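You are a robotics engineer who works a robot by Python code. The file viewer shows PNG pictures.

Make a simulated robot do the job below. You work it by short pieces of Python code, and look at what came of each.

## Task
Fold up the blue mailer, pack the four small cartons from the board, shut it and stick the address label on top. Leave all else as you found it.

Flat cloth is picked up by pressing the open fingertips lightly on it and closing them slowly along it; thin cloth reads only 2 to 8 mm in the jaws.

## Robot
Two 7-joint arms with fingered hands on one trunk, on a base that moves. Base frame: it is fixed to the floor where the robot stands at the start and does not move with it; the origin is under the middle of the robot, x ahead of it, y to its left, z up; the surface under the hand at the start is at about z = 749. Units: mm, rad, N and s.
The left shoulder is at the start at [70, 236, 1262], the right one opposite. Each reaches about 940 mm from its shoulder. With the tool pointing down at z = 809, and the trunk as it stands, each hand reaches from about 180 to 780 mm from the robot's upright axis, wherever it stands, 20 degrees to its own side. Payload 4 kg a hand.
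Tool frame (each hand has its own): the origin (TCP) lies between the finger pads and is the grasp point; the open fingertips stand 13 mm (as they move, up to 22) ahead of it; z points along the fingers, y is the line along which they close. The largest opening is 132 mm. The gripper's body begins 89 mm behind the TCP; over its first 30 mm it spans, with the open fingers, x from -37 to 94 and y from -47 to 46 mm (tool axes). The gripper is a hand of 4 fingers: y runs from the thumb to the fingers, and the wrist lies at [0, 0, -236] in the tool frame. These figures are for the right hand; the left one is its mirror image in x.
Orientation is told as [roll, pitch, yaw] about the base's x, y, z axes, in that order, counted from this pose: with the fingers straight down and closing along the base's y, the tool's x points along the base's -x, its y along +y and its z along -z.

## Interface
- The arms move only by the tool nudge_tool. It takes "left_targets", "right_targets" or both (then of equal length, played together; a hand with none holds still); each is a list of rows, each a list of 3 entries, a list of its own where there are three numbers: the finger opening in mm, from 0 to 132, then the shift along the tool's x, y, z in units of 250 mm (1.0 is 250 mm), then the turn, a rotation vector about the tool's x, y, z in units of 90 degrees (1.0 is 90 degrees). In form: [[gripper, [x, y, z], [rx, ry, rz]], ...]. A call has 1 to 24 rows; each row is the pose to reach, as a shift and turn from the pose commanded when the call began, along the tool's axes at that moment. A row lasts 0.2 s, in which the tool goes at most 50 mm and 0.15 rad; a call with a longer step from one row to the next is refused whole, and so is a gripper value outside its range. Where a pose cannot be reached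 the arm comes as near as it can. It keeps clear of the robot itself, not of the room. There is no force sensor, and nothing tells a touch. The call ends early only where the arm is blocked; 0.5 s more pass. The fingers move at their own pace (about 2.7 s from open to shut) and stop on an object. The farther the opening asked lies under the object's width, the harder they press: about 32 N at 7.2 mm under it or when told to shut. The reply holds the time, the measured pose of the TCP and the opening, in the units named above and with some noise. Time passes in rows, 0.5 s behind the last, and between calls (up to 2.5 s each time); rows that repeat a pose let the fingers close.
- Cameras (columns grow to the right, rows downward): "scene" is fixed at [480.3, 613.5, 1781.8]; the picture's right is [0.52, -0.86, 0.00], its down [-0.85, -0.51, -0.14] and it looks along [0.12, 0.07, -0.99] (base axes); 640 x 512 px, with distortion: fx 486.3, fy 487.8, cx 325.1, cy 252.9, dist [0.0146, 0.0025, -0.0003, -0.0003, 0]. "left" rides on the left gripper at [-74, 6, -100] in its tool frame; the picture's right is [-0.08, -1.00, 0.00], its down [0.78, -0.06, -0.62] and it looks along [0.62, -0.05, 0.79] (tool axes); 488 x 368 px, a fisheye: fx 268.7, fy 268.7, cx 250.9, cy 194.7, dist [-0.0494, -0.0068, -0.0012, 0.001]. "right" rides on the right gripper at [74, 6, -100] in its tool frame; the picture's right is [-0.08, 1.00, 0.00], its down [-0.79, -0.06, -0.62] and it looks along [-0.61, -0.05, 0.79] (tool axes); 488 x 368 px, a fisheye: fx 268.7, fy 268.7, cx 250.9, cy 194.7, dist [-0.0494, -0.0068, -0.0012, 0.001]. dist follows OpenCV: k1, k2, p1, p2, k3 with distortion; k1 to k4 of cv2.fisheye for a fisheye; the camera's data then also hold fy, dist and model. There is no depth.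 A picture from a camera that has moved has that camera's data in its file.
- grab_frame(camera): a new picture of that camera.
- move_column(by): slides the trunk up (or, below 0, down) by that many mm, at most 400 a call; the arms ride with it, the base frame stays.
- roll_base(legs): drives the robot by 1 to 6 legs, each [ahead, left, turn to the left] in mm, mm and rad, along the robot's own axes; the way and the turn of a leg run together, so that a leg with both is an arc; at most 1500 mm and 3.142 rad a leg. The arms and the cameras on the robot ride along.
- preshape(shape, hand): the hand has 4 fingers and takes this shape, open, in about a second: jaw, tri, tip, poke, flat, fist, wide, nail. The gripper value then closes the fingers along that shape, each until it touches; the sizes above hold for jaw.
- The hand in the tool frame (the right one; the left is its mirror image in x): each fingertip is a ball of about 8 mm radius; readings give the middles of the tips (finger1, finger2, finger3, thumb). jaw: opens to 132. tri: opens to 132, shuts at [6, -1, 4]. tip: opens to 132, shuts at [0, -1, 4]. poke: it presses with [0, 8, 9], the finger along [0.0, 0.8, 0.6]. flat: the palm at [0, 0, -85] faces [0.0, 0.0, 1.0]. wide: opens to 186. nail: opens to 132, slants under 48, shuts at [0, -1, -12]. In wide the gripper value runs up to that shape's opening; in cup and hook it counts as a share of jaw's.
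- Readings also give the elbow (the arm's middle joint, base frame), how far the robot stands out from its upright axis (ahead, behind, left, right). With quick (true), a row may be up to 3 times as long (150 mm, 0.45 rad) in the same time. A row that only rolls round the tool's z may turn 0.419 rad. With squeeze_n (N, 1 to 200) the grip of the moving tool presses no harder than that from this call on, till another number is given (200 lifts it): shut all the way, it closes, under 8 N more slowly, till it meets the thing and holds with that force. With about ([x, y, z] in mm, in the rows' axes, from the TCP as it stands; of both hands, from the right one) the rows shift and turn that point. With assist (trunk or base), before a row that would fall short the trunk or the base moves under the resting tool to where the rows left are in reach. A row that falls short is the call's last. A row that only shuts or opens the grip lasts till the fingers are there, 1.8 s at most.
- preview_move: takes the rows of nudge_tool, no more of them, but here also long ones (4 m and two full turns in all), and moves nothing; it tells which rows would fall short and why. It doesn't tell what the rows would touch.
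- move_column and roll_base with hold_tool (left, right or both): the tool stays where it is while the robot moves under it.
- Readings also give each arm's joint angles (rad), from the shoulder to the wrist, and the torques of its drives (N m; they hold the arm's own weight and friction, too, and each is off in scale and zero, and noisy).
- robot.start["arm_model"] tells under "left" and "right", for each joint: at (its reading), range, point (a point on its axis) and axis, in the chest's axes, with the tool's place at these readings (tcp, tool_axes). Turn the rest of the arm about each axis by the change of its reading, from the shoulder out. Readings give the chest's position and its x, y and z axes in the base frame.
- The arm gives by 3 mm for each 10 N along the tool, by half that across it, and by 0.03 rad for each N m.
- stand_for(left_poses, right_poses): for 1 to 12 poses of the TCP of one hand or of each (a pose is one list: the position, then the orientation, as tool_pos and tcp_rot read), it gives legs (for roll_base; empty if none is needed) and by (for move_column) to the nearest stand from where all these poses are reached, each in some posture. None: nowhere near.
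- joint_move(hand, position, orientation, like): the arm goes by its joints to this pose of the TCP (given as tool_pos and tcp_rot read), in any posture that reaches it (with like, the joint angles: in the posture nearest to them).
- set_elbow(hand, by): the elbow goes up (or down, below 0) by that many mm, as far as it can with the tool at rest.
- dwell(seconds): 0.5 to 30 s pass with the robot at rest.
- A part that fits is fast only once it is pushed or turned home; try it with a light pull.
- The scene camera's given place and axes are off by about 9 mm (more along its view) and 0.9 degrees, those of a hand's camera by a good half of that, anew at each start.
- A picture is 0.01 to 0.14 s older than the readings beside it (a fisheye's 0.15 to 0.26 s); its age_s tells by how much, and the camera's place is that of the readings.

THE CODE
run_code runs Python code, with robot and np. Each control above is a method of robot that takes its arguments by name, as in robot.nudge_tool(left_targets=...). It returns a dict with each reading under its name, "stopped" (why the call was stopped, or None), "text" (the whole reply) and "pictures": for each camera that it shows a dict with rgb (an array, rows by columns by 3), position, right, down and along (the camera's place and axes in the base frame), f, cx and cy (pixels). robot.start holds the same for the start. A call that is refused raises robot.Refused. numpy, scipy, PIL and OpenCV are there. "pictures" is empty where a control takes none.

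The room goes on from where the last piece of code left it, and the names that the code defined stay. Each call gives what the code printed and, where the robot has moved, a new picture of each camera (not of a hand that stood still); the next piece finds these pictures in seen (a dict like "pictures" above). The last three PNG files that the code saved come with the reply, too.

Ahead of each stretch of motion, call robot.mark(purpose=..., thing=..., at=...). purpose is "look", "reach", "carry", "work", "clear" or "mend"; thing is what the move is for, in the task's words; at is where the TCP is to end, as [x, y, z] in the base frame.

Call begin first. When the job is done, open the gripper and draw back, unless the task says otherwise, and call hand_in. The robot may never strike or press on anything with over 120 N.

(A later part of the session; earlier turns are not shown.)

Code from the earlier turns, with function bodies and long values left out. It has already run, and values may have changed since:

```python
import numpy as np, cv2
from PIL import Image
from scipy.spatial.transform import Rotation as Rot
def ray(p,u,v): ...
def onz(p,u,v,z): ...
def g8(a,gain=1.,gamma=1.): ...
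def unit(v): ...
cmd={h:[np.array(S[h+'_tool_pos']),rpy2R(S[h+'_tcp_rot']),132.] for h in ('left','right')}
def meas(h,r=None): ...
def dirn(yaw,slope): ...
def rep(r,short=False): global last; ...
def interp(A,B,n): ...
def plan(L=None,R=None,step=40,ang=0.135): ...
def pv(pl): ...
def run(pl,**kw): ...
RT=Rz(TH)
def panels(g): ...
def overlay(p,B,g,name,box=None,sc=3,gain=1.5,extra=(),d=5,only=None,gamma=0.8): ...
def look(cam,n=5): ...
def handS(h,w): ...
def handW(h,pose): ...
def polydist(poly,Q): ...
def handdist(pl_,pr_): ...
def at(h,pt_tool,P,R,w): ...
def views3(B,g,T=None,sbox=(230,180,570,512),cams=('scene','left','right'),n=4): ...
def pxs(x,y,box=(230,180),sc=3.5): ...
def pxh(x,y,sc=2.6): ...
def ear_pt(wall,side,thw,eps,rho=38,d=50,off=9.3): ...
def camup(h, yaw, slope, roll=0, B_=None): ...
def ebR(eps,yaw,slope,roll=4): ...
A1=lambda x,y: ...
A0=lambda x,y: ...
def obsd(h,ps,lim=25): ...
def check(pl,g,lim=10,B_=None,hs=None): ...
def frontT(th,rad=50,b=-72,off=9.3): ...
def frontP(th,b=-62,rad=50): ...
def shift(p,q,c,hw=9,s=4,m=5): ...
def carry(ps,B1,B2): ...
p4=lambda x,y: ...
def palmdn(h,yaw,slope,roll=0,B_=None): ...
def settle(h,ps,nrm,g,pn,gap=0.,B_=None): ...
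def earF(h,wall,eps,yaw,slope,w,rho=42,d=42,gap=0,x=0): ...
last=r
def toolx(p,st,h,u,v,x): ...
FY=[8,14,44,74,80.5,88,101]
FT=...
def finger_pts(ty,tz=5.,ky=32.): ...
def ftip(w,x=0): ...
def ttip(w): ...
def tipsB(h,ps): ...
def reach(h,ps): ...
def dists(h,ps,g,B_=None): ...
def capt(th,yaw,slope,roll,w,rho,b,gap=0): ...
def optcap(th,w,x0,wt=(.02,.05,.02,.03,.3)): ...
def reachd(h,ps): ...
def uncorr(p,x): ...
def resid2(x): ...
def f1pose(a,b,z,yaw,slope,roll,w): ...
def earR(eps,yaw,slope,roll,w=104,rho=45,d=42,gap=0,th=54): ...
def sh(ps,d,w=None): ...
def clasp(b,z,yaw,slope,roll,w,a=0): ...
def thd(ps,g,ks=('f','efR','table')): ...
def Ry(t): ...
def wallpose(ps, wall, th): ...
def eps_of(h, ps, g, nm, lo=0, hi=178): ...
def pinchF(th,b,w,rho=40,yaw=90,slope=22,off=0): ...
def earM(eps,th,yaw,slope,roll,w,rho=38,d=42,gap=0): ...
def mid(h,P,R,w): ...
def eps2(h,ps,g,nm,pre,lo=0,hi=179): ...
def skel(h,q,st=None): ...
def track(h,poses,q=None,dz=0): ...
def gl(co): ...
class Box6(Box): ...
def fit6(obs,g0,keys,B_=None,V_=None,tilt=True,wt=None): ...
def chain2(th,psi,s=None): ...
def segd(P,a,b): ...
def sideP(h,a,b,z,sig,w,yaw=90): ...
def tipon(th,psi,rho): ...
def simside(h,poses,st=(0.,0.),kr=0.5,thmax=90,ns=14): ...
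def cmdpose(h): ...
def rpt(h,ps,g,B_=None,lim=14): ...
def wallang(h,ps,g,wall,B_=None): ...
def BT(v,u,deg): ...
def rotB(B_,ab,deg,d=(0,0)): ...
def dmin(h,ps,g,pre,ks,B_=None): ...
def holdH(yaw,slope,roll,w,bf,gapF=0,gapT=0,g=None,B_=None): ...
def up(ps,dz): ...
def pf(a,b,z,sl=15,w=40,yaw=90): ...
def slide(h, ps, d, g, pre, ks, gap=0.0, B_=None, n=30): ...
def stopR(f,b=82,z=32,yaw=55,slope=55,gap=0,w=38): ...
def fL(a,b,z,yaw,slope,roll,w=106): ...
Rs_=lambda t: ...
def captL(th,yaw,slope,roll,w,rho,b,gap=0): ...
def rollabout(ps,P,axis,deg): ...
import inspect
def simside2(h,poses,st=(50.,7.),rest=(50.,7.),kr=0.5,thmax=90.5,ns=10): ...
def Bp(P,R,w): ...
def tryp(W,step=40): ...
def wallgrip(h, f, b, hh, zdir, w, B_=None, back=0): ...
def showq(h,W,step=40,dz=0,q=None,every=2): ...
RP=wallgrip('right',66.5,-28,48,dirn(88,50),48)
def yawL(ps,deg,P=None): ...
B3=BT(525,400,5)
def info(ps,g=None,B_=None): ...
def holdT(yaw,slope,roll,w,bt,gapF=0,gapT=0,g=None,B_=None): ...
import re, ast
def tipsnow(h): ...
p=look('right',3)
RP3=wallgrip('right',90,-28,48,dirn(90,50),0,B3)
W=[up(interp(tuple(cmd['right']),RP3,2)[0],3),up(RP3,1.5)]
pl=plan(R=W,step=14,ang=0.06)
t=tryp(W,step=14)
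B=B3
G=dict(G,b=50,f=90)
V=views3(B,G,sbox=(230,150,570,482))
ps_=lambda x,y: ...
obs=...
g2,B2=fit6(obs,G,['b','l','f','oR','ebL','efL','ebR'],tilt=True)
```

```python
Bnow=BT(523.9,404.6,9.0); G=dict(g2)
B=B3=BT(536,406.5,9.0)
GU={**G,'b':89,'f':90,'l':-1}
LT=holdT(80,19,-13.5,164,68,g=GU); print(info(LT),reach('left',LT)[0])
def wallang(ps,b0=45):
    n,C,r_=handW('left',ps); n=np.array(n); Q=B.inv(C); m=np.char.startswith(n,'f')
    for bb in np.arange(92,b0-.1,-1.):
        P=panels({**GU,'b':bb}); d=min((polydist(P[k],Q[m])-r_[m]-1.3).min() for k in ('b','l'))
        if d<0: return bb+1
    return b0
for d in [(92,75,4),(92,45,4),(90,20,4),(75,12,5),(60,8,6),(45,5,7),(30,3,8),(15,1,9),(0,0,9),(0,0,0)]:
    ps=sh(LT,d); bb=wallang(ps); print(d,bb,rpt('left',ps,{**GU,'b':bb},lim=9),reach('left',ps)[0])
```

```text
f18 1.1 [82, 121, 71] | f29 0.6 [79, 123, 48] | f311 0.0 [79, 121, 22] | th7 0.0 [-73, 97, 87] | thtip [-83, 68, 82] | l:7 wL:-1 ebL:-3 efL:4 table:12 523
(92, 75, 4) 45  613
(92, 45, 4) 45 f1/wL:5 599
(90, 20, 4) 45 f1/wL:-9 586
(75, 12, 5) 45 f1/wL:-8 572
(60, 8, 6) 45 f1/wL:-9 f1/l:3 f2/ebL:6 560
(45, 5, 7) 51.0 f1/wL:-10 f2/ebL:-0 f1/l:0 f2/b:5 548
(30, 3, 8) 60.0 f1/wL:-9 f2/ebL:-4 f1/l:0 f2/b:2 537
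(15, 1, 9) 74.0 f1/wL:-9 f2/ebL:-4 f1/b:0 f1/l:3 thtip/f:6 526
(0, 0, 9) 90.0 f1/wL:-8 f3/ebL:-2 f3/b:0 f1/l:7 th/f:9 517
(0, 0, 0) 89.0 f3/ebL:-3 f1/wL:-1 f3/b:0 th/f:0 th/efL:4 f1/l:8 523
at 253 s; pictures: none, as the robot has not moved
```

```python
def lpose(a,b,z3,yaw,slope,roll,w=164):  # by the lowest fingertip (f3)
    return at('left',ftip(w,23),B.p(a,b,z3),camup('left',yaw,slope,roll),w)
print(tipsB('left',LT))
def wallang2(ps,b0=45):
    n,C,r_=handW('left',ps); n=np.array(n); Q=B.inv(C); m=np.char.startswith(n,'f')
    for bb in np.arange(92,b0-.1,-1.):
        P=panels({**GU,'b':bb}); d=min((polydist(P[k],Q[m])-r_[m]-1.3).min() for k in ('b','l'))
        if d<0: return bb+1
    return b0
for yaw,slope,roll in ((90,10,-15),(96,10,-15),(90,16,-15)):
  for b in (112,104):
    print(yaw,slope,roll,b)
    for a in (150,135,120,105,92,85):
        ps=lpose(a,b,16,yaw,slope,roll); bb=wallang2(ps); print('   ',a,bb,rpt('left',ps,{**GU,'b':bb},lim=7),tipsB('left',ps)['thtip'],reach('left',ps)[0])
```

```text
{'f1tip': [96.0, 104.0, 62.0], 'f2tip': [89.0, 110.0, 41.0], 'f3tip': [82.0, 116.0, 20.0], 'thtip': [-83.0, 68.0, 82.0]}
90 10 -15 112
    150 45 f1/wL:-10 [-20.0, 102.0, 85.0] 640
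    135 46.0 f1/wL:-10 f1/l:1 [-35.0, 102.0, 85.0] 630
    120 53.0 f1/wL:-8 f1/b:0 f1/ebL:0 f1/l:1 th/efL:4 [-50.0, 102.0, 85.0] 620
    105 66.0 f1/b:0 f1/ebL:0 f1/wL:1 th/efL:1 thtip/f:2 f1/l:5 [-65.0, 102.0, 85.0] 611
    92 76.0 th/f:-1 th/efL:-0 f1/b:0 f1/ebL:0 f1/wL:5 f1/l:6 [-78.0, 102.0, 85.0] 603
    85 84.0 f3/b:0 f3/ebL:0 th/f:1 th/efL:1 f1/wL:7 [-85.0, 102.0, 85.0] 599
90 10 -15 104
    150 45 f1/wL:-10 f1/l:4 [-20.0, 94.0, 85.0] 636
    135 49.0 f1/wL:-10 f1/l:1 f2/b:6 f2/ebL:6 [-35.0, 94.0, 85.0] 627
    120 58.0 f1/wL:-6 f1/b:1 f1/ebL:1 f1/l:2 th/efL:5 [-50.0, 94.0, 85.0] 617
    105 71.0 f1/wL:0 f1/b:1 f1/ebL:1 thtip/f:2 th/efL:2 f1/l:6 [-65.0, 94.0, 85.0] 608
    92 81.0 th/f:-1 th/efL:-0 f1/b:0 f1/ebL:0 f1/wL:3 f1/l:7 [-78.0, 94.0, 85.0] 600
    85 93.0 f3/b:-2 f3/ebL:-2 th/f:-1 th/efL:-0 f1/wL:7 [-85.0, 94.0, 85.0] 596
96 10 -15 112
    150 45 f1/wL:-10 [-20.0, 120.0, 85.0] 664
    135 46.0 f1/wL:-11 f1/l:1 th/efL:6 [-35.0, 120.0, 85.0] 653
    120 53.0 f1/wL:-7 f1/l:0 f1/b:0 f1/ebL:1 th/efL:3 [-50.0, 120.0, 85.0] 644
    105 66.0 f1/b:0 f1/ebL:0 thtip/efL:1 f1/wL:1 thtip/f:3 f1/l:4 [-65.0, 120.0, 85.0] 634
    92 76.0 f1/b:0 f1/ebL:0 thtip/f:3 thtip/efL:4 f1/wL:5 f1/l:6 [-78.0, 120.0, 85.0] 626
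    85 82.0 f3/b:0 f3/ebL:0 f1/wL:6 [-85.0, 120.0, 85.0] 621
96 10 -15 104
    150 45 f1/wL:-11 f1/l:4 [-20.0, 112.0, 85.0] 660
    135 49.0 f1/wL:-11 f1/l:1 [-35.0, 112.0, 85.0] 650
    120 56.0 f1/wL:-8 f1/l:0 f1/b:0 f1/ebL:1 th/efL:3 [-50.0, 112.0, 85.0] 640
    105 69.0 f1/wL:-0 f1/b:0 f1/ebL:0 th/efL:1 thtip/f:2 f1/l:4 [-65.0, 112.0, 85.0] 630
    92 79.0 f1/ebL:0 th/f:0 f1/b:0 th/efL:1 f1/wL:3 f1/l:6 [-78.0, 112.0, 85.0] 622
    85 93.0 f3/b:0 f3/ebL:0 th/f:4 th/efL:4 cam/wL:7 [-85.0, 112.0, 85.0] 618
90 16 -15 112
    150 45 f1/wL:-10 f1/l:5 [-20.0, 95.0, 83.0] 616
    135 48.0 f1/wL:-11 f1/l:1 [-35.0, 95.0, 83.0] 606
    120 56.0 f1/wL:-9 f1/b:0 f1/ebL:1 f1/l:1 [-50.0, 95.0, 83.0] 596
    105 69.0 f1/wL:-2 f1/b:0 f1/ebL:0 thtip/f:0 th/efL:4 f1/l:5 [-65.0, 95.0, 83.0] 586
    92 79.0 th/f:-1 f1/b:0 f1/ebL:0 th/efL:0 f1/wL:2 f1/l:6 [-78.0, 95.0, 83.0] 578
    85 85.0 th/f:-0 f2/b:0 f2/ebL:0 th/efL:0 f1/wL:3 [-85.0, 95.0, 83.0] 574
90 16 -15 104
    150 45 f1/wL:-11 f1/l:0 [-20.0, 87.0, 83.0] 613
    135 52.0 f1/wL:-10 f1/l:1 f2/b:6 f2/ebL:6 [-35.0, 87.0, 83.0] 602
    120 61.0 f1/wL:-9 f1/b:0 f1/ebL:1 f1/l:2 [-50.0, 87.0, 83.0] 592
    105 74.0 f1/wL:-3 f1/b:0 f1/ebL:0 thtip/f:0 f1/l:5 th/efL:5 [-65.0, 87.0, 83.0] 583
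    92 84.0 th/f:-1 f1/wL:-1 f1/ebL:-0 f1/b:0 th/efL:2 f1/l:5 [-78.0, 87.0, 83.0] 574
    85 93.0 f3/b:-2 f3/ebL:-2 th/f:-0 f1/wL:0 th/efL:1 [-85.0, 87.0, 83.0] 570
at 253 s; pictures: none, as the robot has not moved
```

```python
P=[lpose(160,180,19,88,14,-18),lpose(152,126,18,88,14,-18),lpose(122,112,18,86,15,-18),lpose(98,113,18,82,17,-17.5),lpose(83,116,19,80,19,-17)]
Rh=carry(tuple(cmd['right']),Bnow,B)
sv=list(cmd['left']); cmd['left'][2]=186.
pl=plan(L=P,R=[up(Rh,-1),up(Rh,-9),None,None,None],step=[40,20,14,10,8])
cmd['left']=sv
for a_ in pl['left']:
    bb=wallang2(a_); print(B.inv(a_[0]).round(),round(a_[2]),bb,rpt('left',a_,{**GU,'b':bb},lim=9),reach('left',a_)[0],handdist(a_,Rh)[2])
pv({'left':[(p,R,min(w,132)) for p,R,w in pl['left']],'right':pl['right']})
print(rpt('left',(cmd['left'][0],cmd['left'][1],186.),G,Bnow,lim=25))
```

```text
[ 65. 225.  70.] 179 45  652 221
[ 74. 193.  68.] 171 45  651 191
[ 82. 160.  66.] 164 45  651 164
[ 79. 142.  66.] 164 45  640 146
[ 77. 124.  65.] 164 45 f1/wL:1 630 129
[ 74. 106.  65.] 164 45 f1/wL:-8 621 112
[ 64. 101.  65.] 164 45 f1/wL:-10 f1/l:8 608 102
[55. 95. 65.] 164 46.0 f1/wL:-10 f1/l:1 f2/b:6 f2/ebL:6 596 92
[45. 89. 65.] 164 53.0 f1/wL:-9 f1/l:1 f2/ebL:2 f1/b:3 583 83
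[37. 87. 64.] 164 60.0 f1/wL:-8 f1/b:0 f2/ebL:0 f1/l:3 570 78
[30. 85. 64.] 164 68.0 f1/wL:-4 f2/ebL:0 f1/b:1 f1/l:6 558 73
[23. 83. 63.] 164 74.0 f2/ebL:-2 f1/wL:-2 f1/b:1 f1/l:6 thtip/f:8 545 69
[15. 83. 63.] 164 80.0 f2/ebL:-3 f1/wL:-1 f1/b:1 thtip/f:6 f1/l:7 534 67
[ 8. 82. 63.] 164 89.0 f3/ebL:-3 f1/wL:-1 f3/b:0 th/f:7 522 65
14 rows; every row is in reach
left fingertips at the last pose, as now bent (base frame): [[545.0, 554.0, 815.0], [536.0, 558.0, 795.0], [527.0, 562.0, 774.0], [438.0, 504.0, 828.0]]
right fingertips at the last pose, as now bent (base frame): [[436.0, 427.0, 806.0], [440.0, 411.0, 790.0], [445.0, 394.0, 776.0], [426.0, 407.0, 793.0]]
f3tip/table:24
at 253 s; pictures: scene
```

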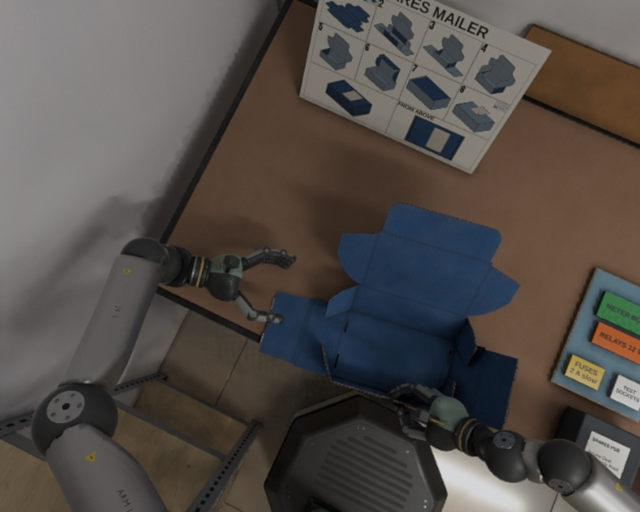

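```python
robot.mark(purpose='work',thing='back wall of the mailer',at=P[3][0].round().tolist())
r=robot.preshape(shape='wide',hand='left'); cmd['left'][2]=186.; rep(r)
pl=plan(L=P[:4],R=[up(Rh,-1),up(Rh,-9),None,None],step=[40,20,14,10])
pl['left']=[(p,R,164.) for p,R,w in pl['left']]
run(pl)
print(last['left_fingertips'],last['right_fingertips'])
V=views3(B,{**GU,'b':75},sbox=(230,150,570,482))
```

```text
t 253.9 stopped None
  left pos [490.1 715.6 820.1] err [ 1.2 -0.9 -0.9] rot err [-0.001  0.    -0.004] w 183.8 elbow [ 202.  819. 1138.] q [ 0.66  1.16 -1.22  0.98 -0.94  1.23  1.83]
  right pos [422.8 403.4 802.6] err [-0.4  0.4 -0.9] rot err [-0.003 -0.002  0.002] w 1.9 elbow [ 431.  -78. 1057.] q [ 0.86  0.5  -1.45  1.91 -0.83 -0.34  2.5 ]
t 256.8 stopped None
  >> left joints allow a turn about the tool's z of: [5.76, -1.047]
  >> right joints allow a turn about the tool's z of: [0.698, -5.934]
  left pos [498.4 537.6 812.8] err [-0.2 -1.7  0.1] rot err [-0.001 -0.003 -0.004] w 165.6 elbow [ 129.  800. 1079.] q [ 0.06  1.05 -0.56  1.56 -0.69  0.71  2.22]
  right pos [434.3 407.4 798.4] err [-0.8  1.4  3.9] rot err [ 0.002 -0.003  0.002] w 1.8 elbow [ 429.  -72. 1056.] q [ 0.86  0.48 -1.45  1.86 -0.83 -0.31  2.47]
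[[-22.6, 90.4, -5.0], [-0.4, 90.1, -4.5], [22.4, 89.9, -5.1], [0.3, -91.2, -7.0]] [[23.8, 5.7, 3.5], [0.1, 6.2, 5.4], [-23.3, 6.7, 4.5], [0.1, -7.9, 2.2]]
at 257 s; pictures: scene, right, left, a.png, b.png, c.png
```

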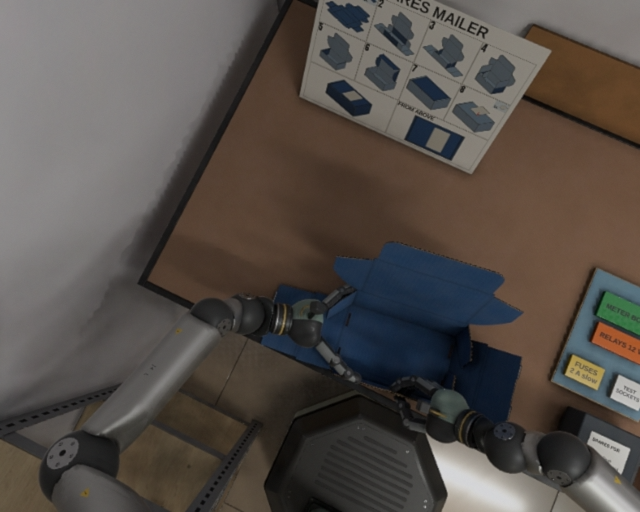

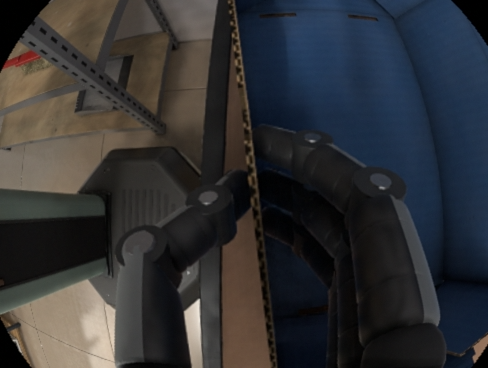

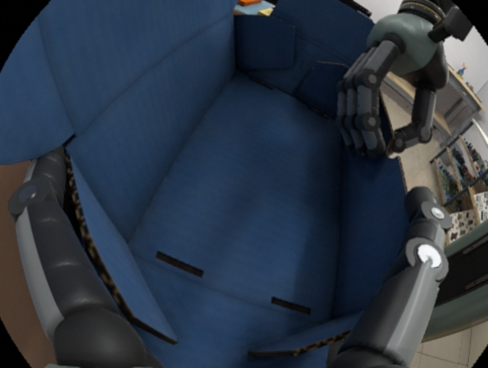

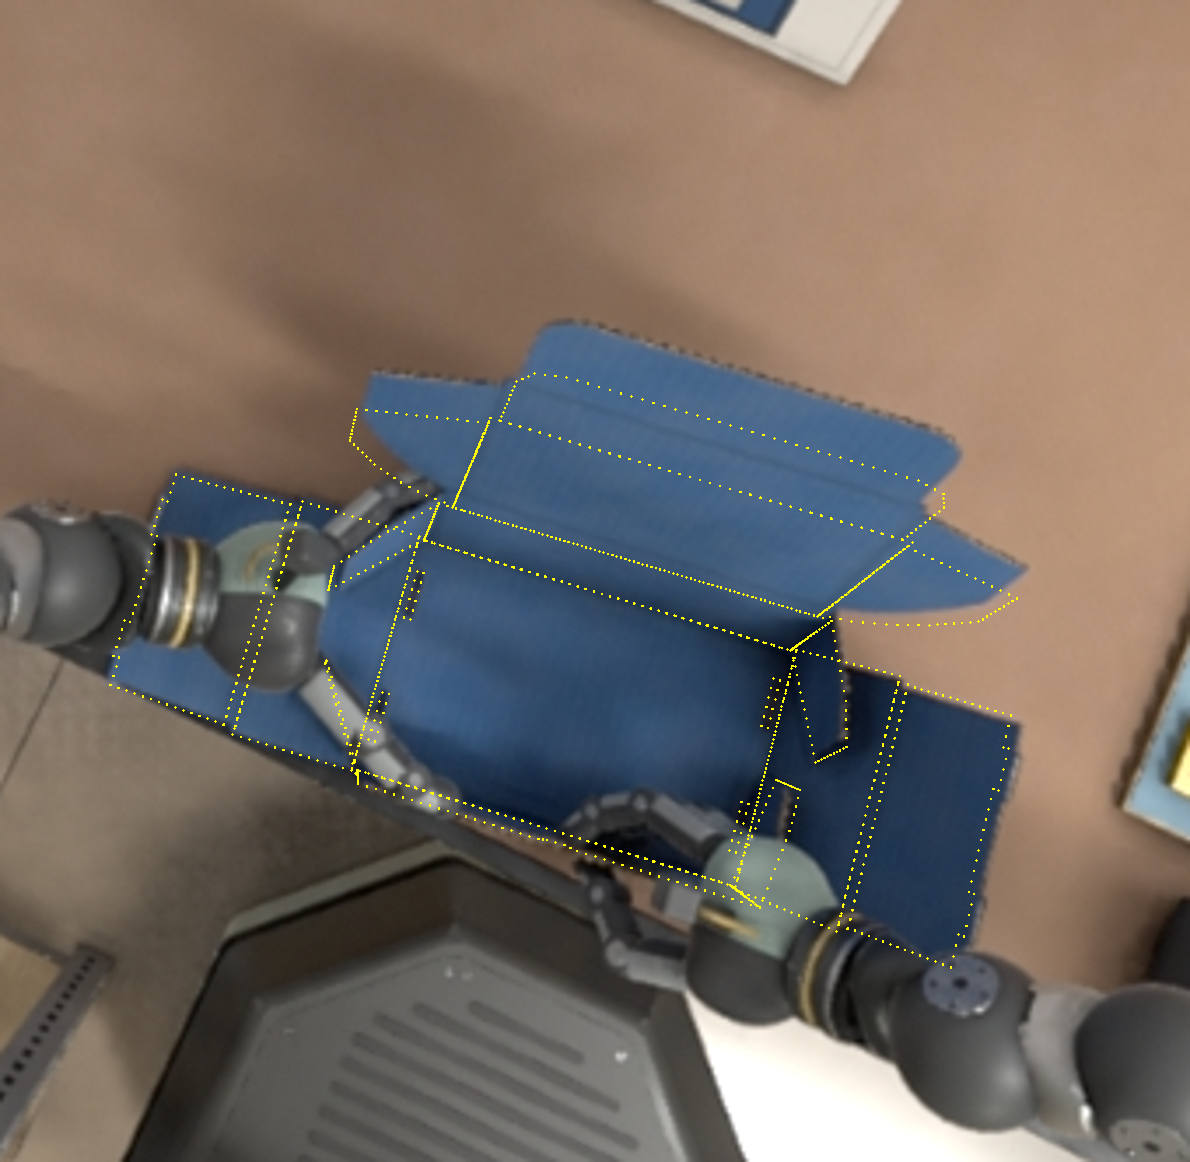

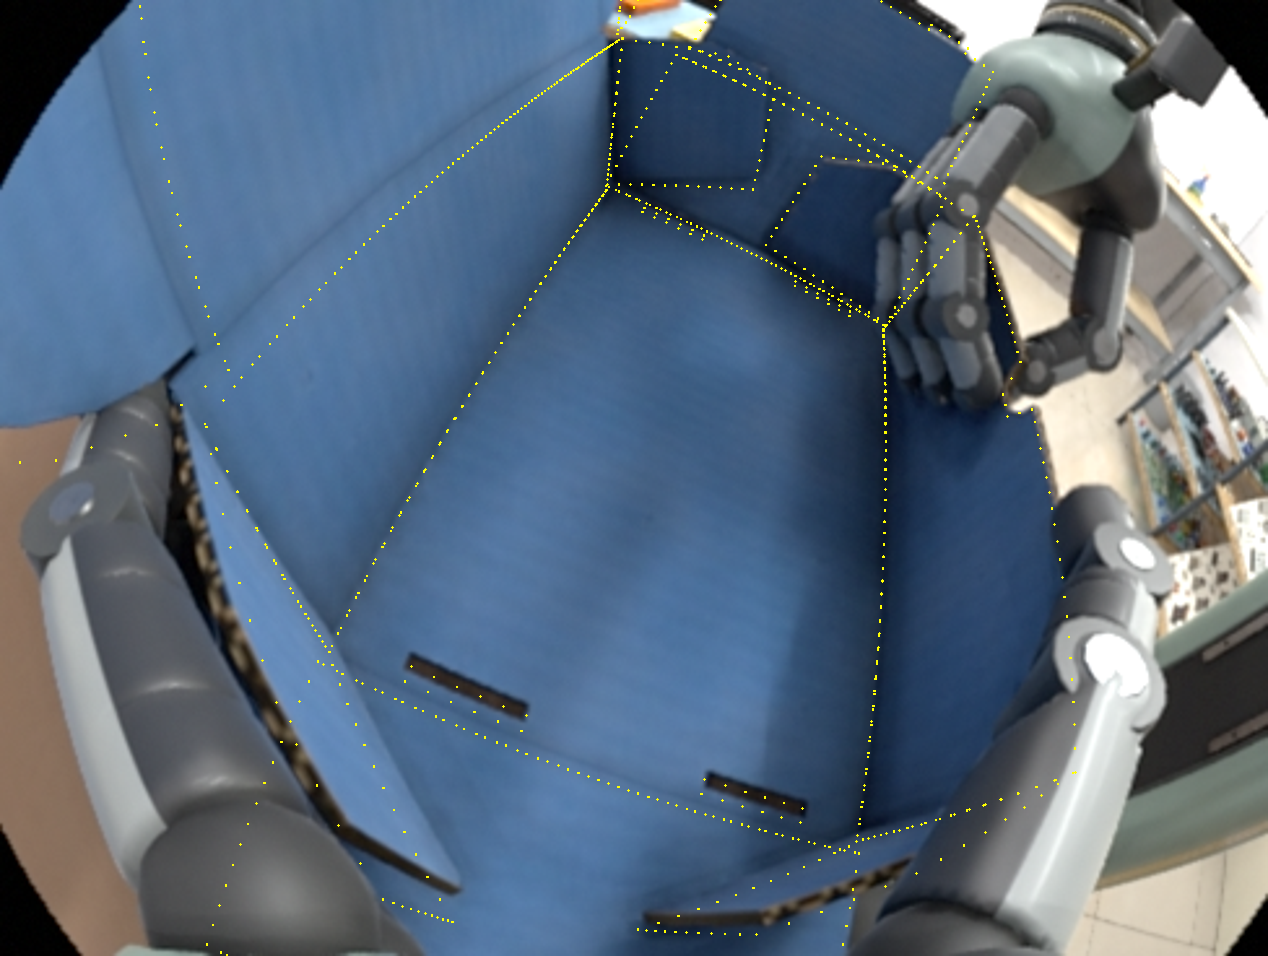

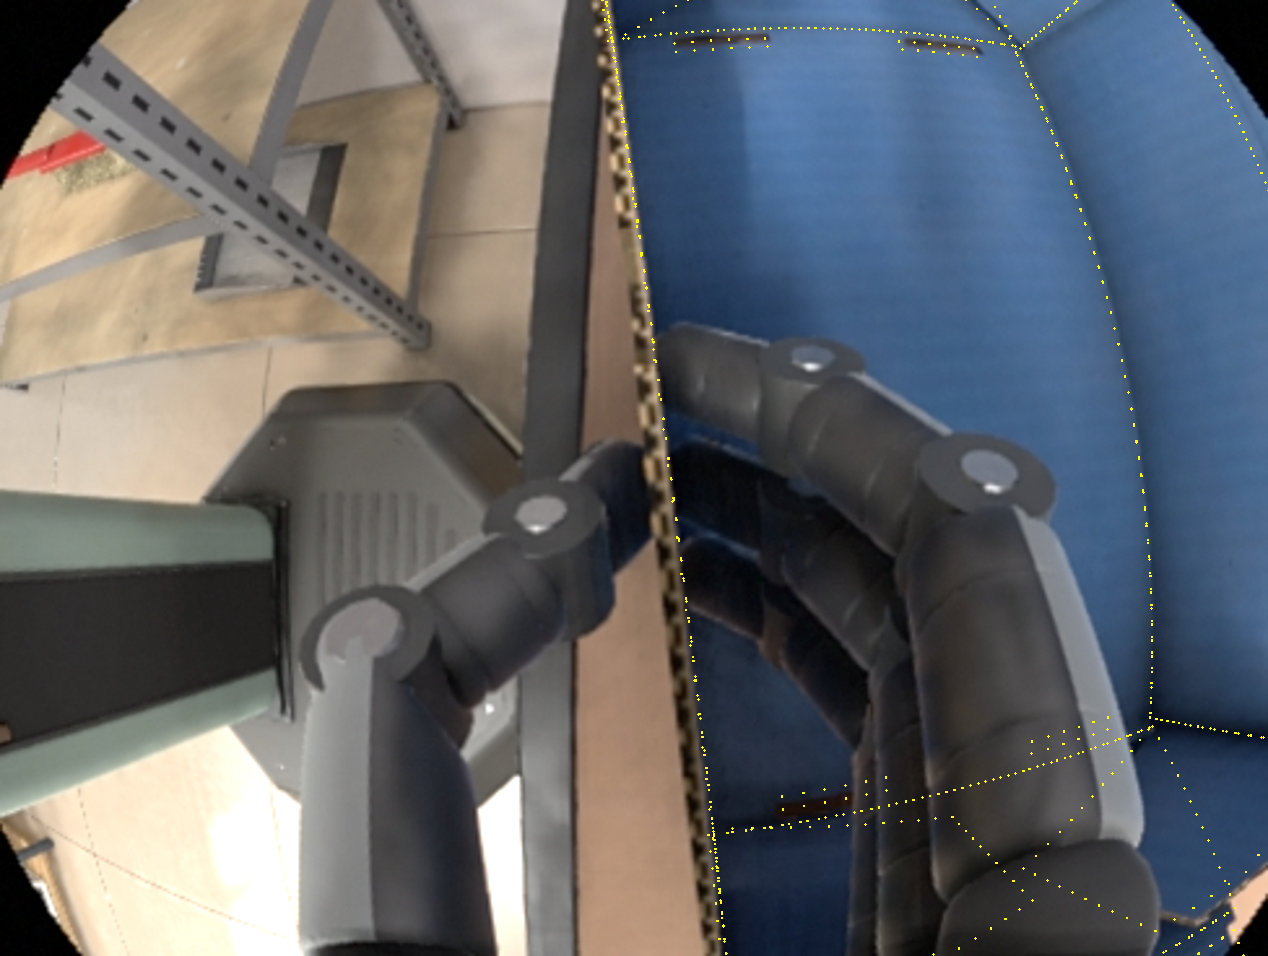

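```python
obs=[('left','b',2,pxh(168,383)),('left','b',3,pxh(609,40)),('left','base',3,pxh(612,192)),('left','slot0L',None,pxh(467,686)),('left','slot1L',None,pxh(757,793)),('left','ebL',1,pxh(459,888)),('left','ebL',2,pxh(338,824)),('left','efL',1,pxh(645,918)),('left','efL',2,pxh(766,918)),('left','f',3,pxh(1037,408)),('left','efR',2,pxh(820,160)),('left','ebR',1,pxh(752,178)),
('right','slot1L',None,pxh(722,39)),('right','slot0L',None,pxh(944,44)),('right','base',3,pxh(1150,725)),
('scene','wR',5,ps_(1027,568)),('scene','wL',5,ps_(371,372)),('scene','iL',2,ps_(173,476)),('scene','iR',2,ps_(1021,723)),('scene','ebR',2,ps_(847,743))]
g2,B2=fit6(obs,{**GU,'b':72},['b','l','f','oR','ebL','efL','ebR','efR','wL'],tilt=True)
print(B2.o@RT, np.degrees(Rot.from_matrix(RT.T@B2.R).as_rotvec()))
q0=np.array(last['left_joint angles']); S=skel('left',q0)@RT; print(S.round())
```

```text
{'b': 67.5, 'f': 89.6, 'efR': 86.2, 'ebR': 72.4, 'efL': 58.2, 'ebL': 49.8, 'l': 1.1, 'oR': 51.5, 'sR': 4, 'iR': 4, 'wL': 2.2} shift [ 0.1 -0.9  1.4] rot [ 0.96 -0.26 -0.43] 
res [ 0.9  0.7 -2.1 -1.5 -0.3 -2.  -0.6  1.1  0.1  1.3  1.5  4.   0.8  0.6 -2.2  1.1  0.6 -0.5 -0.5 -1.4  1.1  0.3  2.4  0.7  1.2  0.3  0.6  0.7 -1.1  2.8  1.   0.2  3.6  0.9  3.  -2.7  0.  -0.1  0.7
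 -4.8]
[536.26295104 405.62067837 750.741849  ] [ 0.97968862 -0.18587667  8.5677929 ]
[[ 167.  415. 1264.]
 [ 166.  488. 1264.]
 [ 169.  579. 1212.]
 [ 201.  782. 1079.]
 [ 447.  741.  947.]
 [ 476.  705.  884.]
 [ 491.  655.  868.]
 [ 542.  489.  815.]]
at 257 s; pictures: none, as the robot has not moved
```

```python
B=BT(536.3,405.8,8.6); G=dict(g2); B3=B
pL=(*meas('left'),last['left_width'])
for bb in (67.5,70,74): print(bb,rpt('left',pL,{**G,'b':bb},lim=9))
print(info(pL,{**G}))
n,C,r_=handS('left',165.6); print(C[np.char.endswith(np.array(n),'tip')].round(1))
I=overlay(V['left'],B,G,None,sc=2.6,gain=1.6,extra=[handW('left',pL)[1]]); I.save('b.png')
```

```text
67.5 f1/ebL:-6 f1/b:-6 f1/wL:-3 f1/l:-0 thtip/f:8
70 f1/b:-4 f1/ebL:-4 f1/wL:-3 f1/l:2 thtip/f:8
74 f1/wL:-2 f1/ebL:-1 f1/b:-0 f1/l:5 thtip/f:8
f19 -5.9 [103, 116, 67] | f29 -2.2 [95, 121, 46] | f310 2.3 [91, 122, 23] | th12 8.0 [-66, 69, 92] | thtip [-66, 69, 92] | l:-0 wL:-3 ebL:-6 efL:14 table:10
[[-23.   90.8  -5.5]
 [  0.   90.8  -5.5]
 [ 23.   90.8  -5.5]
 [  0.  -92.8  -8. ]]
at 257 s; pictures: b.png
```

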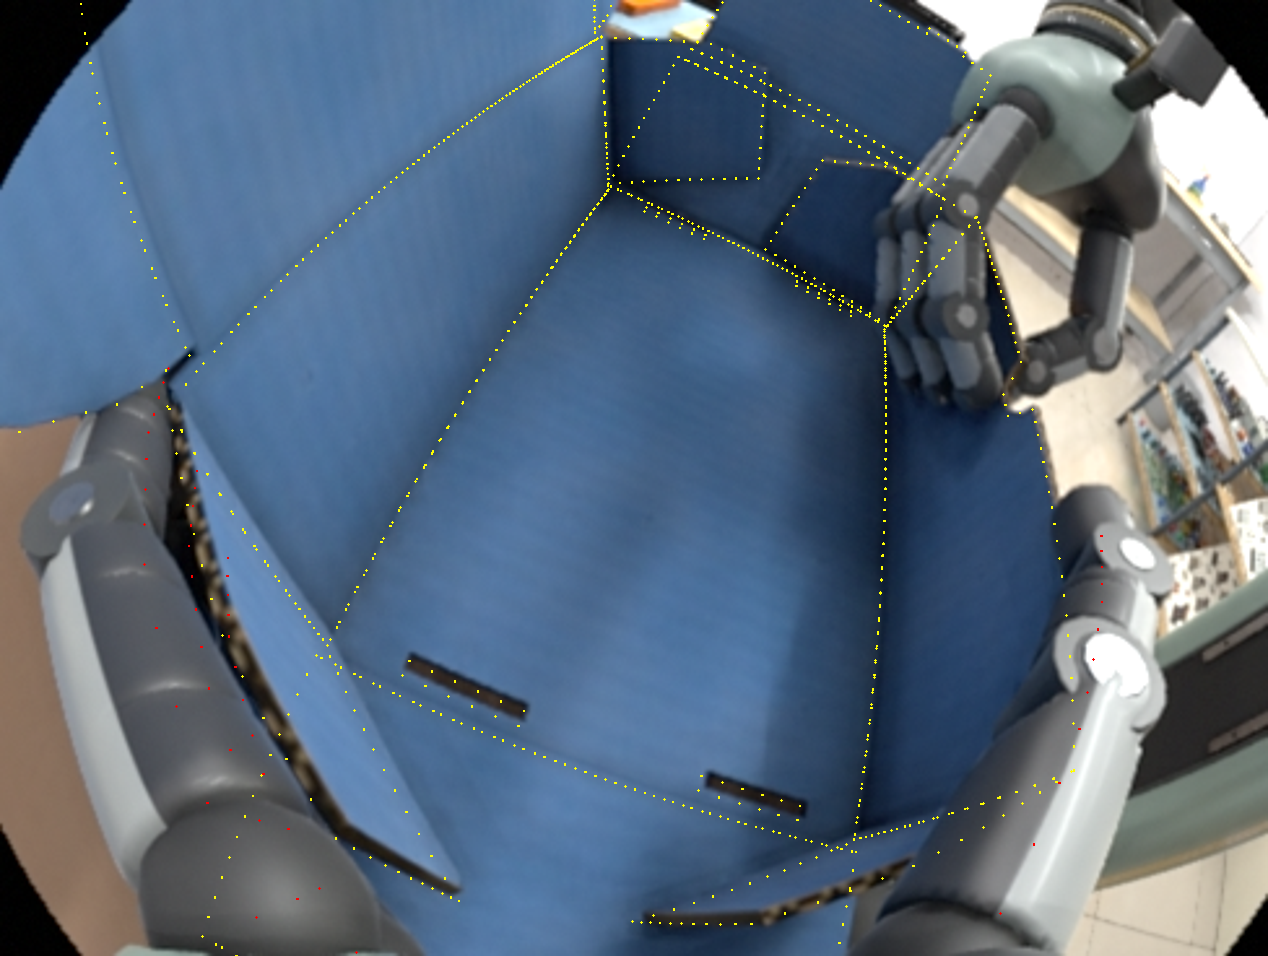

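```python
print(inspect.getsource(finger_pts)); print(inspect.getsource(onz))
def ontool(h,p,uv,x,ps):
    o=(p['position']-ps[0])@ps[1]; d=ray(p,uv)@ps[1]; return (o+d*(x-o[0])/d[0]).round(1)
pc=(cmd['left'][0],cmd['left'][1]); pm=meas('left')
for nm,uv,x in (('f1 DIP',(70,502),-32),('th DIP',(1137,552),-9),('th PIP',(1115,660),-11),('thtip',(1090,520),0),('f1 mcp',(250,900),-23),('th mcp',(980,990),0)):
    print(nm,ontool('left',V['left'],pxh(*uv),x,pm))
print(finger_pts(90.4).round(1),finger_pts(91.2,4).round(1))
print((V['left']['position']-pm[0])@pm[1])
```

```text
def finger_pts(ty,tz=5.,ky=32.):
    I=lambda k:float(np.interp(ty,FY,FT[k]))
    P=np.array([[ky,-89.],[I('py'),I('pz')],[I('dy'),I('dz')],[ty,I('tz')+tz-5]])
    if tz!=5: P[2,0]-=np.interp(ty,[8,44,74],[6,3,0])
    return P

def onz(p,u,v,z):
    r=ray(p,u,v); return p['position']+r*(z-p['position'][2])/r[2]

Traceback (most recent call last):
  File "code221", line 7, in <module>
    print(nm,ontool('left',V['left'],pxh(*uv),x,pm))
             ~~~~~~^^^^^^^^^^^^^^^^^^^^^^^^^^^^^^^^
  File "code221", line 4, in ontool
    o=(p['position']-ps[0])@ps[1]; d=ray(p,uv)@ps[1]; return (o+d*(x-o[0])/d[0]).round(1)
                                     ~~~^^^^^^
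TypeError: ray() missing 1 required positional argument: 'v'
at 257 s; pictures: none, as the robot has not moved
```

```python
def ontool(h,p,uv,x,ps):
    o=(p['position']-ps[0])@ps[1]; d=ray(p,*uv)@ps[1]; return (o+d*(x-o[0])/d[0]).round(1)
for nm,uv,x in (('f1 DIP',(70,502),-32),('th DIP',(1137,552),-9),('th PIP',(1115,660),-11),('thtip',(1090,520),0),('f1 inner',(172,470),-23),('f1 inner2',(200,620),-23),('f1 outer2',(45,620),-23),('f1 mcp',(250,900),-23),('th in',(1053,660),0),('th out',(1168,690),0)):
    print(nm,ontool('left',V['left'],pxh(*uv),x,pm))
print(finger_pts(90.4).round(1),finger_pts(91.2,4).round(1))
print((V['left']['position']-pm[0])@pm[1]); print(FY,FT)
```

```text
f1 DIP [-32.   70.5 -54.7]
th DIP [ -9.  -87.7 -23.6]
th PIP [-11.  -64.  -50.4]
thtip [  0.  -92.5  -2.7]
f1 inner [-23.   68.6 -35.8]
f1 inner2 [-23.   49.1 -60.6]
f1 outer2 [-23.   73.  -65.5]
f1 mcp [-23.   32.9 -87.7]
th in [  0.  -62.6 -40.6]
th out [  0.  -86.9 -49.3]
[[ 32.  -89. ]
 [ 61.6 -54. ]
 [ 79.9 -26.5]
 [ 90.4  -5.3]] [[ 32.  -89. ]
 [ 61.7 -54.1]
 [ 80.3 -26.9]
 [ 91.2  -6.8]]
[-71.49291521   6.84862007 -99.36916778]
[8, 14, 44, 74, 80.5, 88, 101] {'tz': [5, 5, 5, 5, 1.5, -3.5, -13], 'dy': [25, 30, 53, 69, 73.5, 78.5, 86], 'dz': [-13, -14, -18, -20, -22, -25.5, -31], 'py': [41, 43, 55, 58, 59.5, 61, 64], 'pz': [-44, -45, -49, -51, -52, -53.5, -56]}
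at 257 s; pictures: none, as the robot has not moved
```

```python
FT['dy']=[25,30,53,69,76,83.5,92]; FT['py']=[41,43,55,58,61.5,65.5,69]
print(rpt('left',pL,G,lim=9))
GU={**G,'b':89,'f':90,'l':0,'ebL':50}
for prm in ((80,19,-13.5,158,66),(80,19,-13.5,154,66),(82,18,-13.5,154,72),(82,18,-13.5,150,72),(78,18,-13.5,152,62),(84,17,-13.5,152,78)):
    ps=holdT(*prm,g=GU,gapF=-2); print(prm,info(ps,GU),tipsB('left',ps)['f2tip'])
```

```text
f1/wL:-3 f2/ebL:-2 f1/b:-2 f1/l:2 thtip/f:8
(80, 19, -13.5, 158, 66) f17 2.3 [80, 126, 73] | f29 0.9 [81, 121, 46] | f311 -2.0 [79, 118, 21] | th12 0.1 [-80, 66, 80] | thtip [-80, 66, 80] | l:9 wL:0 ebL:-2 efL:4 table:11 [87.0, 107.0, 40.0]
(80, 19, -13.5, 154, 66) f17 2.6 [81, 125, 78] | f29 0.8 [81, 121, 52] | f311 -2.0 [79, 117, 26] | th12 0.0 [-75, 66, 84] | thtip [-75, 66, 84] | l:7 wL:-4 ebL:-2 efL:9 table:16 [87.0, 106.0, 45.0]
(82, 18, -13.5, 154, 72) f17 2.8 [81, 126, 76] | f29 0.9 [82, 121, 50] | f311 -2.0 [79, 117, 25] | th12 0.0 [-77, 72, 83] | thtip [-77, 72, 83] | l:8 wL:-2 ebL:-2 efL:6 table:15 [87.0, 105.0, 44.0]
(82, 18, -13.5, 150, 72) f17 3.3 [82, 125, 79] | f29 0.7 [82, 120, 53] | f311 -2.0 [79, 116, 28] | th12 0.0 [-73, 72, 85] | thtip [-73, 72, 85] | l:7 wL:-5 ebL:-2 efL:8 table:18 [87.0, 105.0, 47.0]
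(78, 18, -13.5, 152, 62) f17 3.3 [81, 126, 79] | f29 0.8 [81, 121, 53] | f311 -2.0 [79, 117, 27] | th12 -0.0 [-72, 62, 85] | thtip [-72, 62, 85] | l:8 wL:-4 ebL:-2 efL:10 table:17 [88.0, 106.0, 47.0]
(84, 17, -13.5, 152, 78) f17 3.4 [82, 126, 77] | f29 0.9 [82, 120, 50] | f311 -2.0 [79, 116, 25] | th12 0.0 [-77, 78, 83] | thtip [-77, 78, 83] | l:7 wL:-2 ebL:-2 efL:5 table:15 [87.0, 105.0, 45.0]
at 257 s; pictures: none, as the robot has not moved
```

```python
def thcontact(ps,g):
    n,C,r_=handW('left',ps); n=np.array(n); m=np.char.startswith(n,'th'); Q=B.inv(C[m]); rr=r_[m]
    t=np.linspace(0,len(Q)-1,120); Qd=np.stack([np.interp(t,np.arange(len(Q)),Q[:,k]) for k in range(3)],1); rd=np.interp(t,np.arange(len(Q)),rr)
    top=panels(g)['f'][2]; E=np.c_[np.clip(Qd[:,0],top[0]-1.35,top[0]+1.35),np.minimum(Qd[:,1],114.8),np.full(len(Qd),top[2])]
    d=np.linalg.norm(Qd-E,axis=1)-rd; i=d.argmin(); return round(float(d[i]),1),round(float(E[i,1])),unit(Qd[i]-E[i]).round(2).tolist()
for prm in ((80,19,-13.5,160,66),(80,19,-13.5,164,66),(84,18,-13,164,76),(84,18,-13,170,66),(84,16,-13,176,58),(88,15,-13,172,74),(88,15,-13,178,64),(88,12,-12,178,66),(80,14,-12.5,170,54)):
    ps=holdT(*prm,g=GU,gapF=-2); print(prm,thcontact(ps,GU),info(ps,GU).split(' | th')[0],'|',info(ps,GU).split(' | ')[-2:], 'wrist',round(dmin('left',ps,GU,'wrist',['table'])))
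```

```text
(80, 19, -13.5, 160, 66) (0.9, 97, [-0.27, 0.0, 0.96]) f17 2.3 [80, 126, 71] | f29 0.9 [81, 122, 45] | f311 -2.0 [78, 118, 20] | ['thtip [-82, 66, 79]', 'l:10 wL:1 ebL:-2 efL:3 table:10'] wrist 74
(80, 19, -13.5, 164, 66) (1.0, 103, [-0.25, 0.0, 0.97]) f17 1.8 [79, 126, 70] | f29 0.6 [80, 122, 44] | f311 -2.0 [78, 119, 19] | ['thtip [-86, 66, 79]', 'l:10 wL:2 ebL:-2 efL:1 table:9'] wrist 73
(84, 18, -13, 164, 76) (0.8, 114, [-0.2, 0.0, 0.98]) f17 0.7 [80, 123, 71] | f29 0.0 [81, 119, 45] | f311 -2.0 [79, 116, 20] | ['thtip [-89, 76, 79]', 'l:8 wL:1 ebL:-2 efL:1 table:10'] wrist 71
(84, 18, -13, 170, 66) (1.1, 99, [-0.14, 0.0, 0.99]) f16 -2.0 [81, 119, 75] | f27 -1.3 [80, 120, 50] | f38 -0.6 [80, 120, 26] | ['thtip [-87, 66, 81]', 'l:4 wL:-5 ebL:-3 efL:3 table:10'] wrist 72
(84, 16, -13, 176, 58) (1.2, 80, [-0.07, 0.0, 1.0]) f14 -1.4 [79, 121, 81] | f25 -2.0 [79, 121, 56] | f36 -1.3 [79, 121, 32] | ['thtip [-82, 58, 83]', 'l:4 wL:-9 ebL:-6 efL:-0 table:11'] wrist 68
(88, 15, -13, 172, 74) (1.2, 104, [-0.05, 0.0, 1.0]) f15 -2.0 [80, 120, 78] | f26 -2.0 [80, 120, 53] | f37 -1.7 [80, 120, 29] | ['thtip [-87, 74, 83]', 'l:4 wL:-6 ebL:-2 efL:2 table:11'] wrist 66
(88, 15, -13, 178, 64) (1.1, 80, [-0.16, 0.0, 0.99]) f13 0.0 [76, 122, 84] | f24 -2.0 [80, 121, 58] | f35 -1.4 [80, 120, 34] | ['thtip [-81, 64, 84]', 'l:4 wL:-8 ebL:-8 efL:1 table:11'] wrist 66
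(88, 12, -12, 178, 66) (1.1, 89, [0.02, 0.0, 1.0]) f13 1.3 [76, 124, 85] | f24 -2.0 [80, 121, 59] | f35 -1.7 [81, 119, 35] | ['thtip [-81, 66, 84]', 'l:4 wL:-8 ebL:-8 efL:0 table:14'] wrist 61
(80, 14, -12.5, 170, 54) (1.2, 81, [-0.08, 0.0, 1.0]) f15 -1.2 [78, 123, 79] | f26 -1.9 [78, 122, 55] | f37 -2.0 [78, 121, 30] | ['thtip [-80, 54, 83]', 'l:5 wL:-7 ebL:-8 efL:1 table:13'] wrist 65
at 257 s; pictures: none, as the robot has not moved
```

```python
LT=holdT(80,19,-13.5,164,63,g=GU,gapF=-2); print(thcontact(LT,GU),info(LT,GU))
f2=B.inv(LT[0]+LT[1]@np.array(ftip(164)))
def rollT(ps,dz): # raise the thumb by dz, turning about the middle fingertip
    return rollabout(ps,B.inv(ps[0]+ps[1]@np.array(ftip(ps[2]))),(0,1,0),np.degrees(dz/165))
LU=rollT(LT,9); print(tipsB('left',LU),tipsB('left',LT))
robot.mark(purpose='work',thing='back wall of the mailer',at=LU[0].round().tolist())
r=robot.set_elbow(hand='left',by=50); rep(r); print(np.array(r['left_elbow'])@RT)
pl=plan(L=[LU],step=8); print([rpt('left',p,GU,lim=5) for p in pl['left']])
assert tipsB('left',LU)['thtip'][2]>tipsB('left',LT)['thtip'][2]+5 and not r['stopped']
run(pl); print(np.array(last['left_elbow'])@RT,last['left_fingertips'])
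V=views3(B,GU,sbox=(230,150,570,482))
```

```text
(0.9, 98, [-0.23, 0.0, 0.97]) f17 0.3 [80, 123, 71] | f29 0.1 [81, 119, 44] | f310 -2.0 [77, 121, 21] | th6 0.1 [-75, 98, 86] | thtip [-85, 63, 79] | l:8 wL:0 ebL:-2 efL:2 table:9
{'f1tip': [95.0, 99.0, 59.0], 'f2tip': [88.0, 105.0, 38.0], 'f3tip': [80.0, 111.0, 17.0], 'thtip': [-82.0, 63.0, 88.0]} {'f1tip': [94.0, 99.0, 59.0], 'f2tip': [88.0, 105.0, 38.0], 'f3tip': [81.0, 111.0, 17.0], 'thtip': [-85.0, 63.0, 79.0]}
t 258.1 stopped None
  left pos [498.5 538.  812.9] err [-0.1 -1.3  0.2] rot err [-0.    -0.003 -0.003] w 165.6 elbow [ 158.  822. 1127.] q [ 0.37  1.2  -1.12  1.6  -0.23  0.78  2.48]
  right pos [434.4 407.4 798.3] err [-0.7  1.4  3.8] rot err [ 0.002 -0.003  0.002] w 1.7 elbow [ 429.  -72. 1056.] q [ 0.86  0.48 -1.45  1.86 -0.83 -0.31  2.47]
[ 231.90383793  804.74919071 1126.6       ]
['f1/wL:2', 'f1/wL:0 f3/b:2 f3/ebL:2', 'f3/b:-3 f3/ebL:-3 f1/wL:-1']
t 259.2 stopped None
  >> left joints allow a turn about the tool's z of: [5.76, -0.524]
  left pos [486.4 530.  810.4] err [3.  0.1 0.3] rot err [ 0.003 -0.004  0.006] w 165.9 elbow [ 150.  827. 1138.] q [ 0.34  1.24 -1.12  1.68 -0.21  0.69  2.47]
  right pos [434.4 407.4 798.3] err [-0.7  1.4  3.8] rot err [ 0.002 -0.003  0.002] w 1.7 elbow [ 426.  -73. 1058.] q [ 0.86  0.48 -1.45  1.86 -0.83 -0.31  2.47]
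[ 224.45141248  810.04365527 1138.        ] [[-22.7, 91.0, -6.0], [0.4, 91.4, -5.8], [23.0, 91.9, -6.0], [0.3, -91.2, -7.0]]
at 259 s; pictures: scene, left, a.png, b.png, c.png
```

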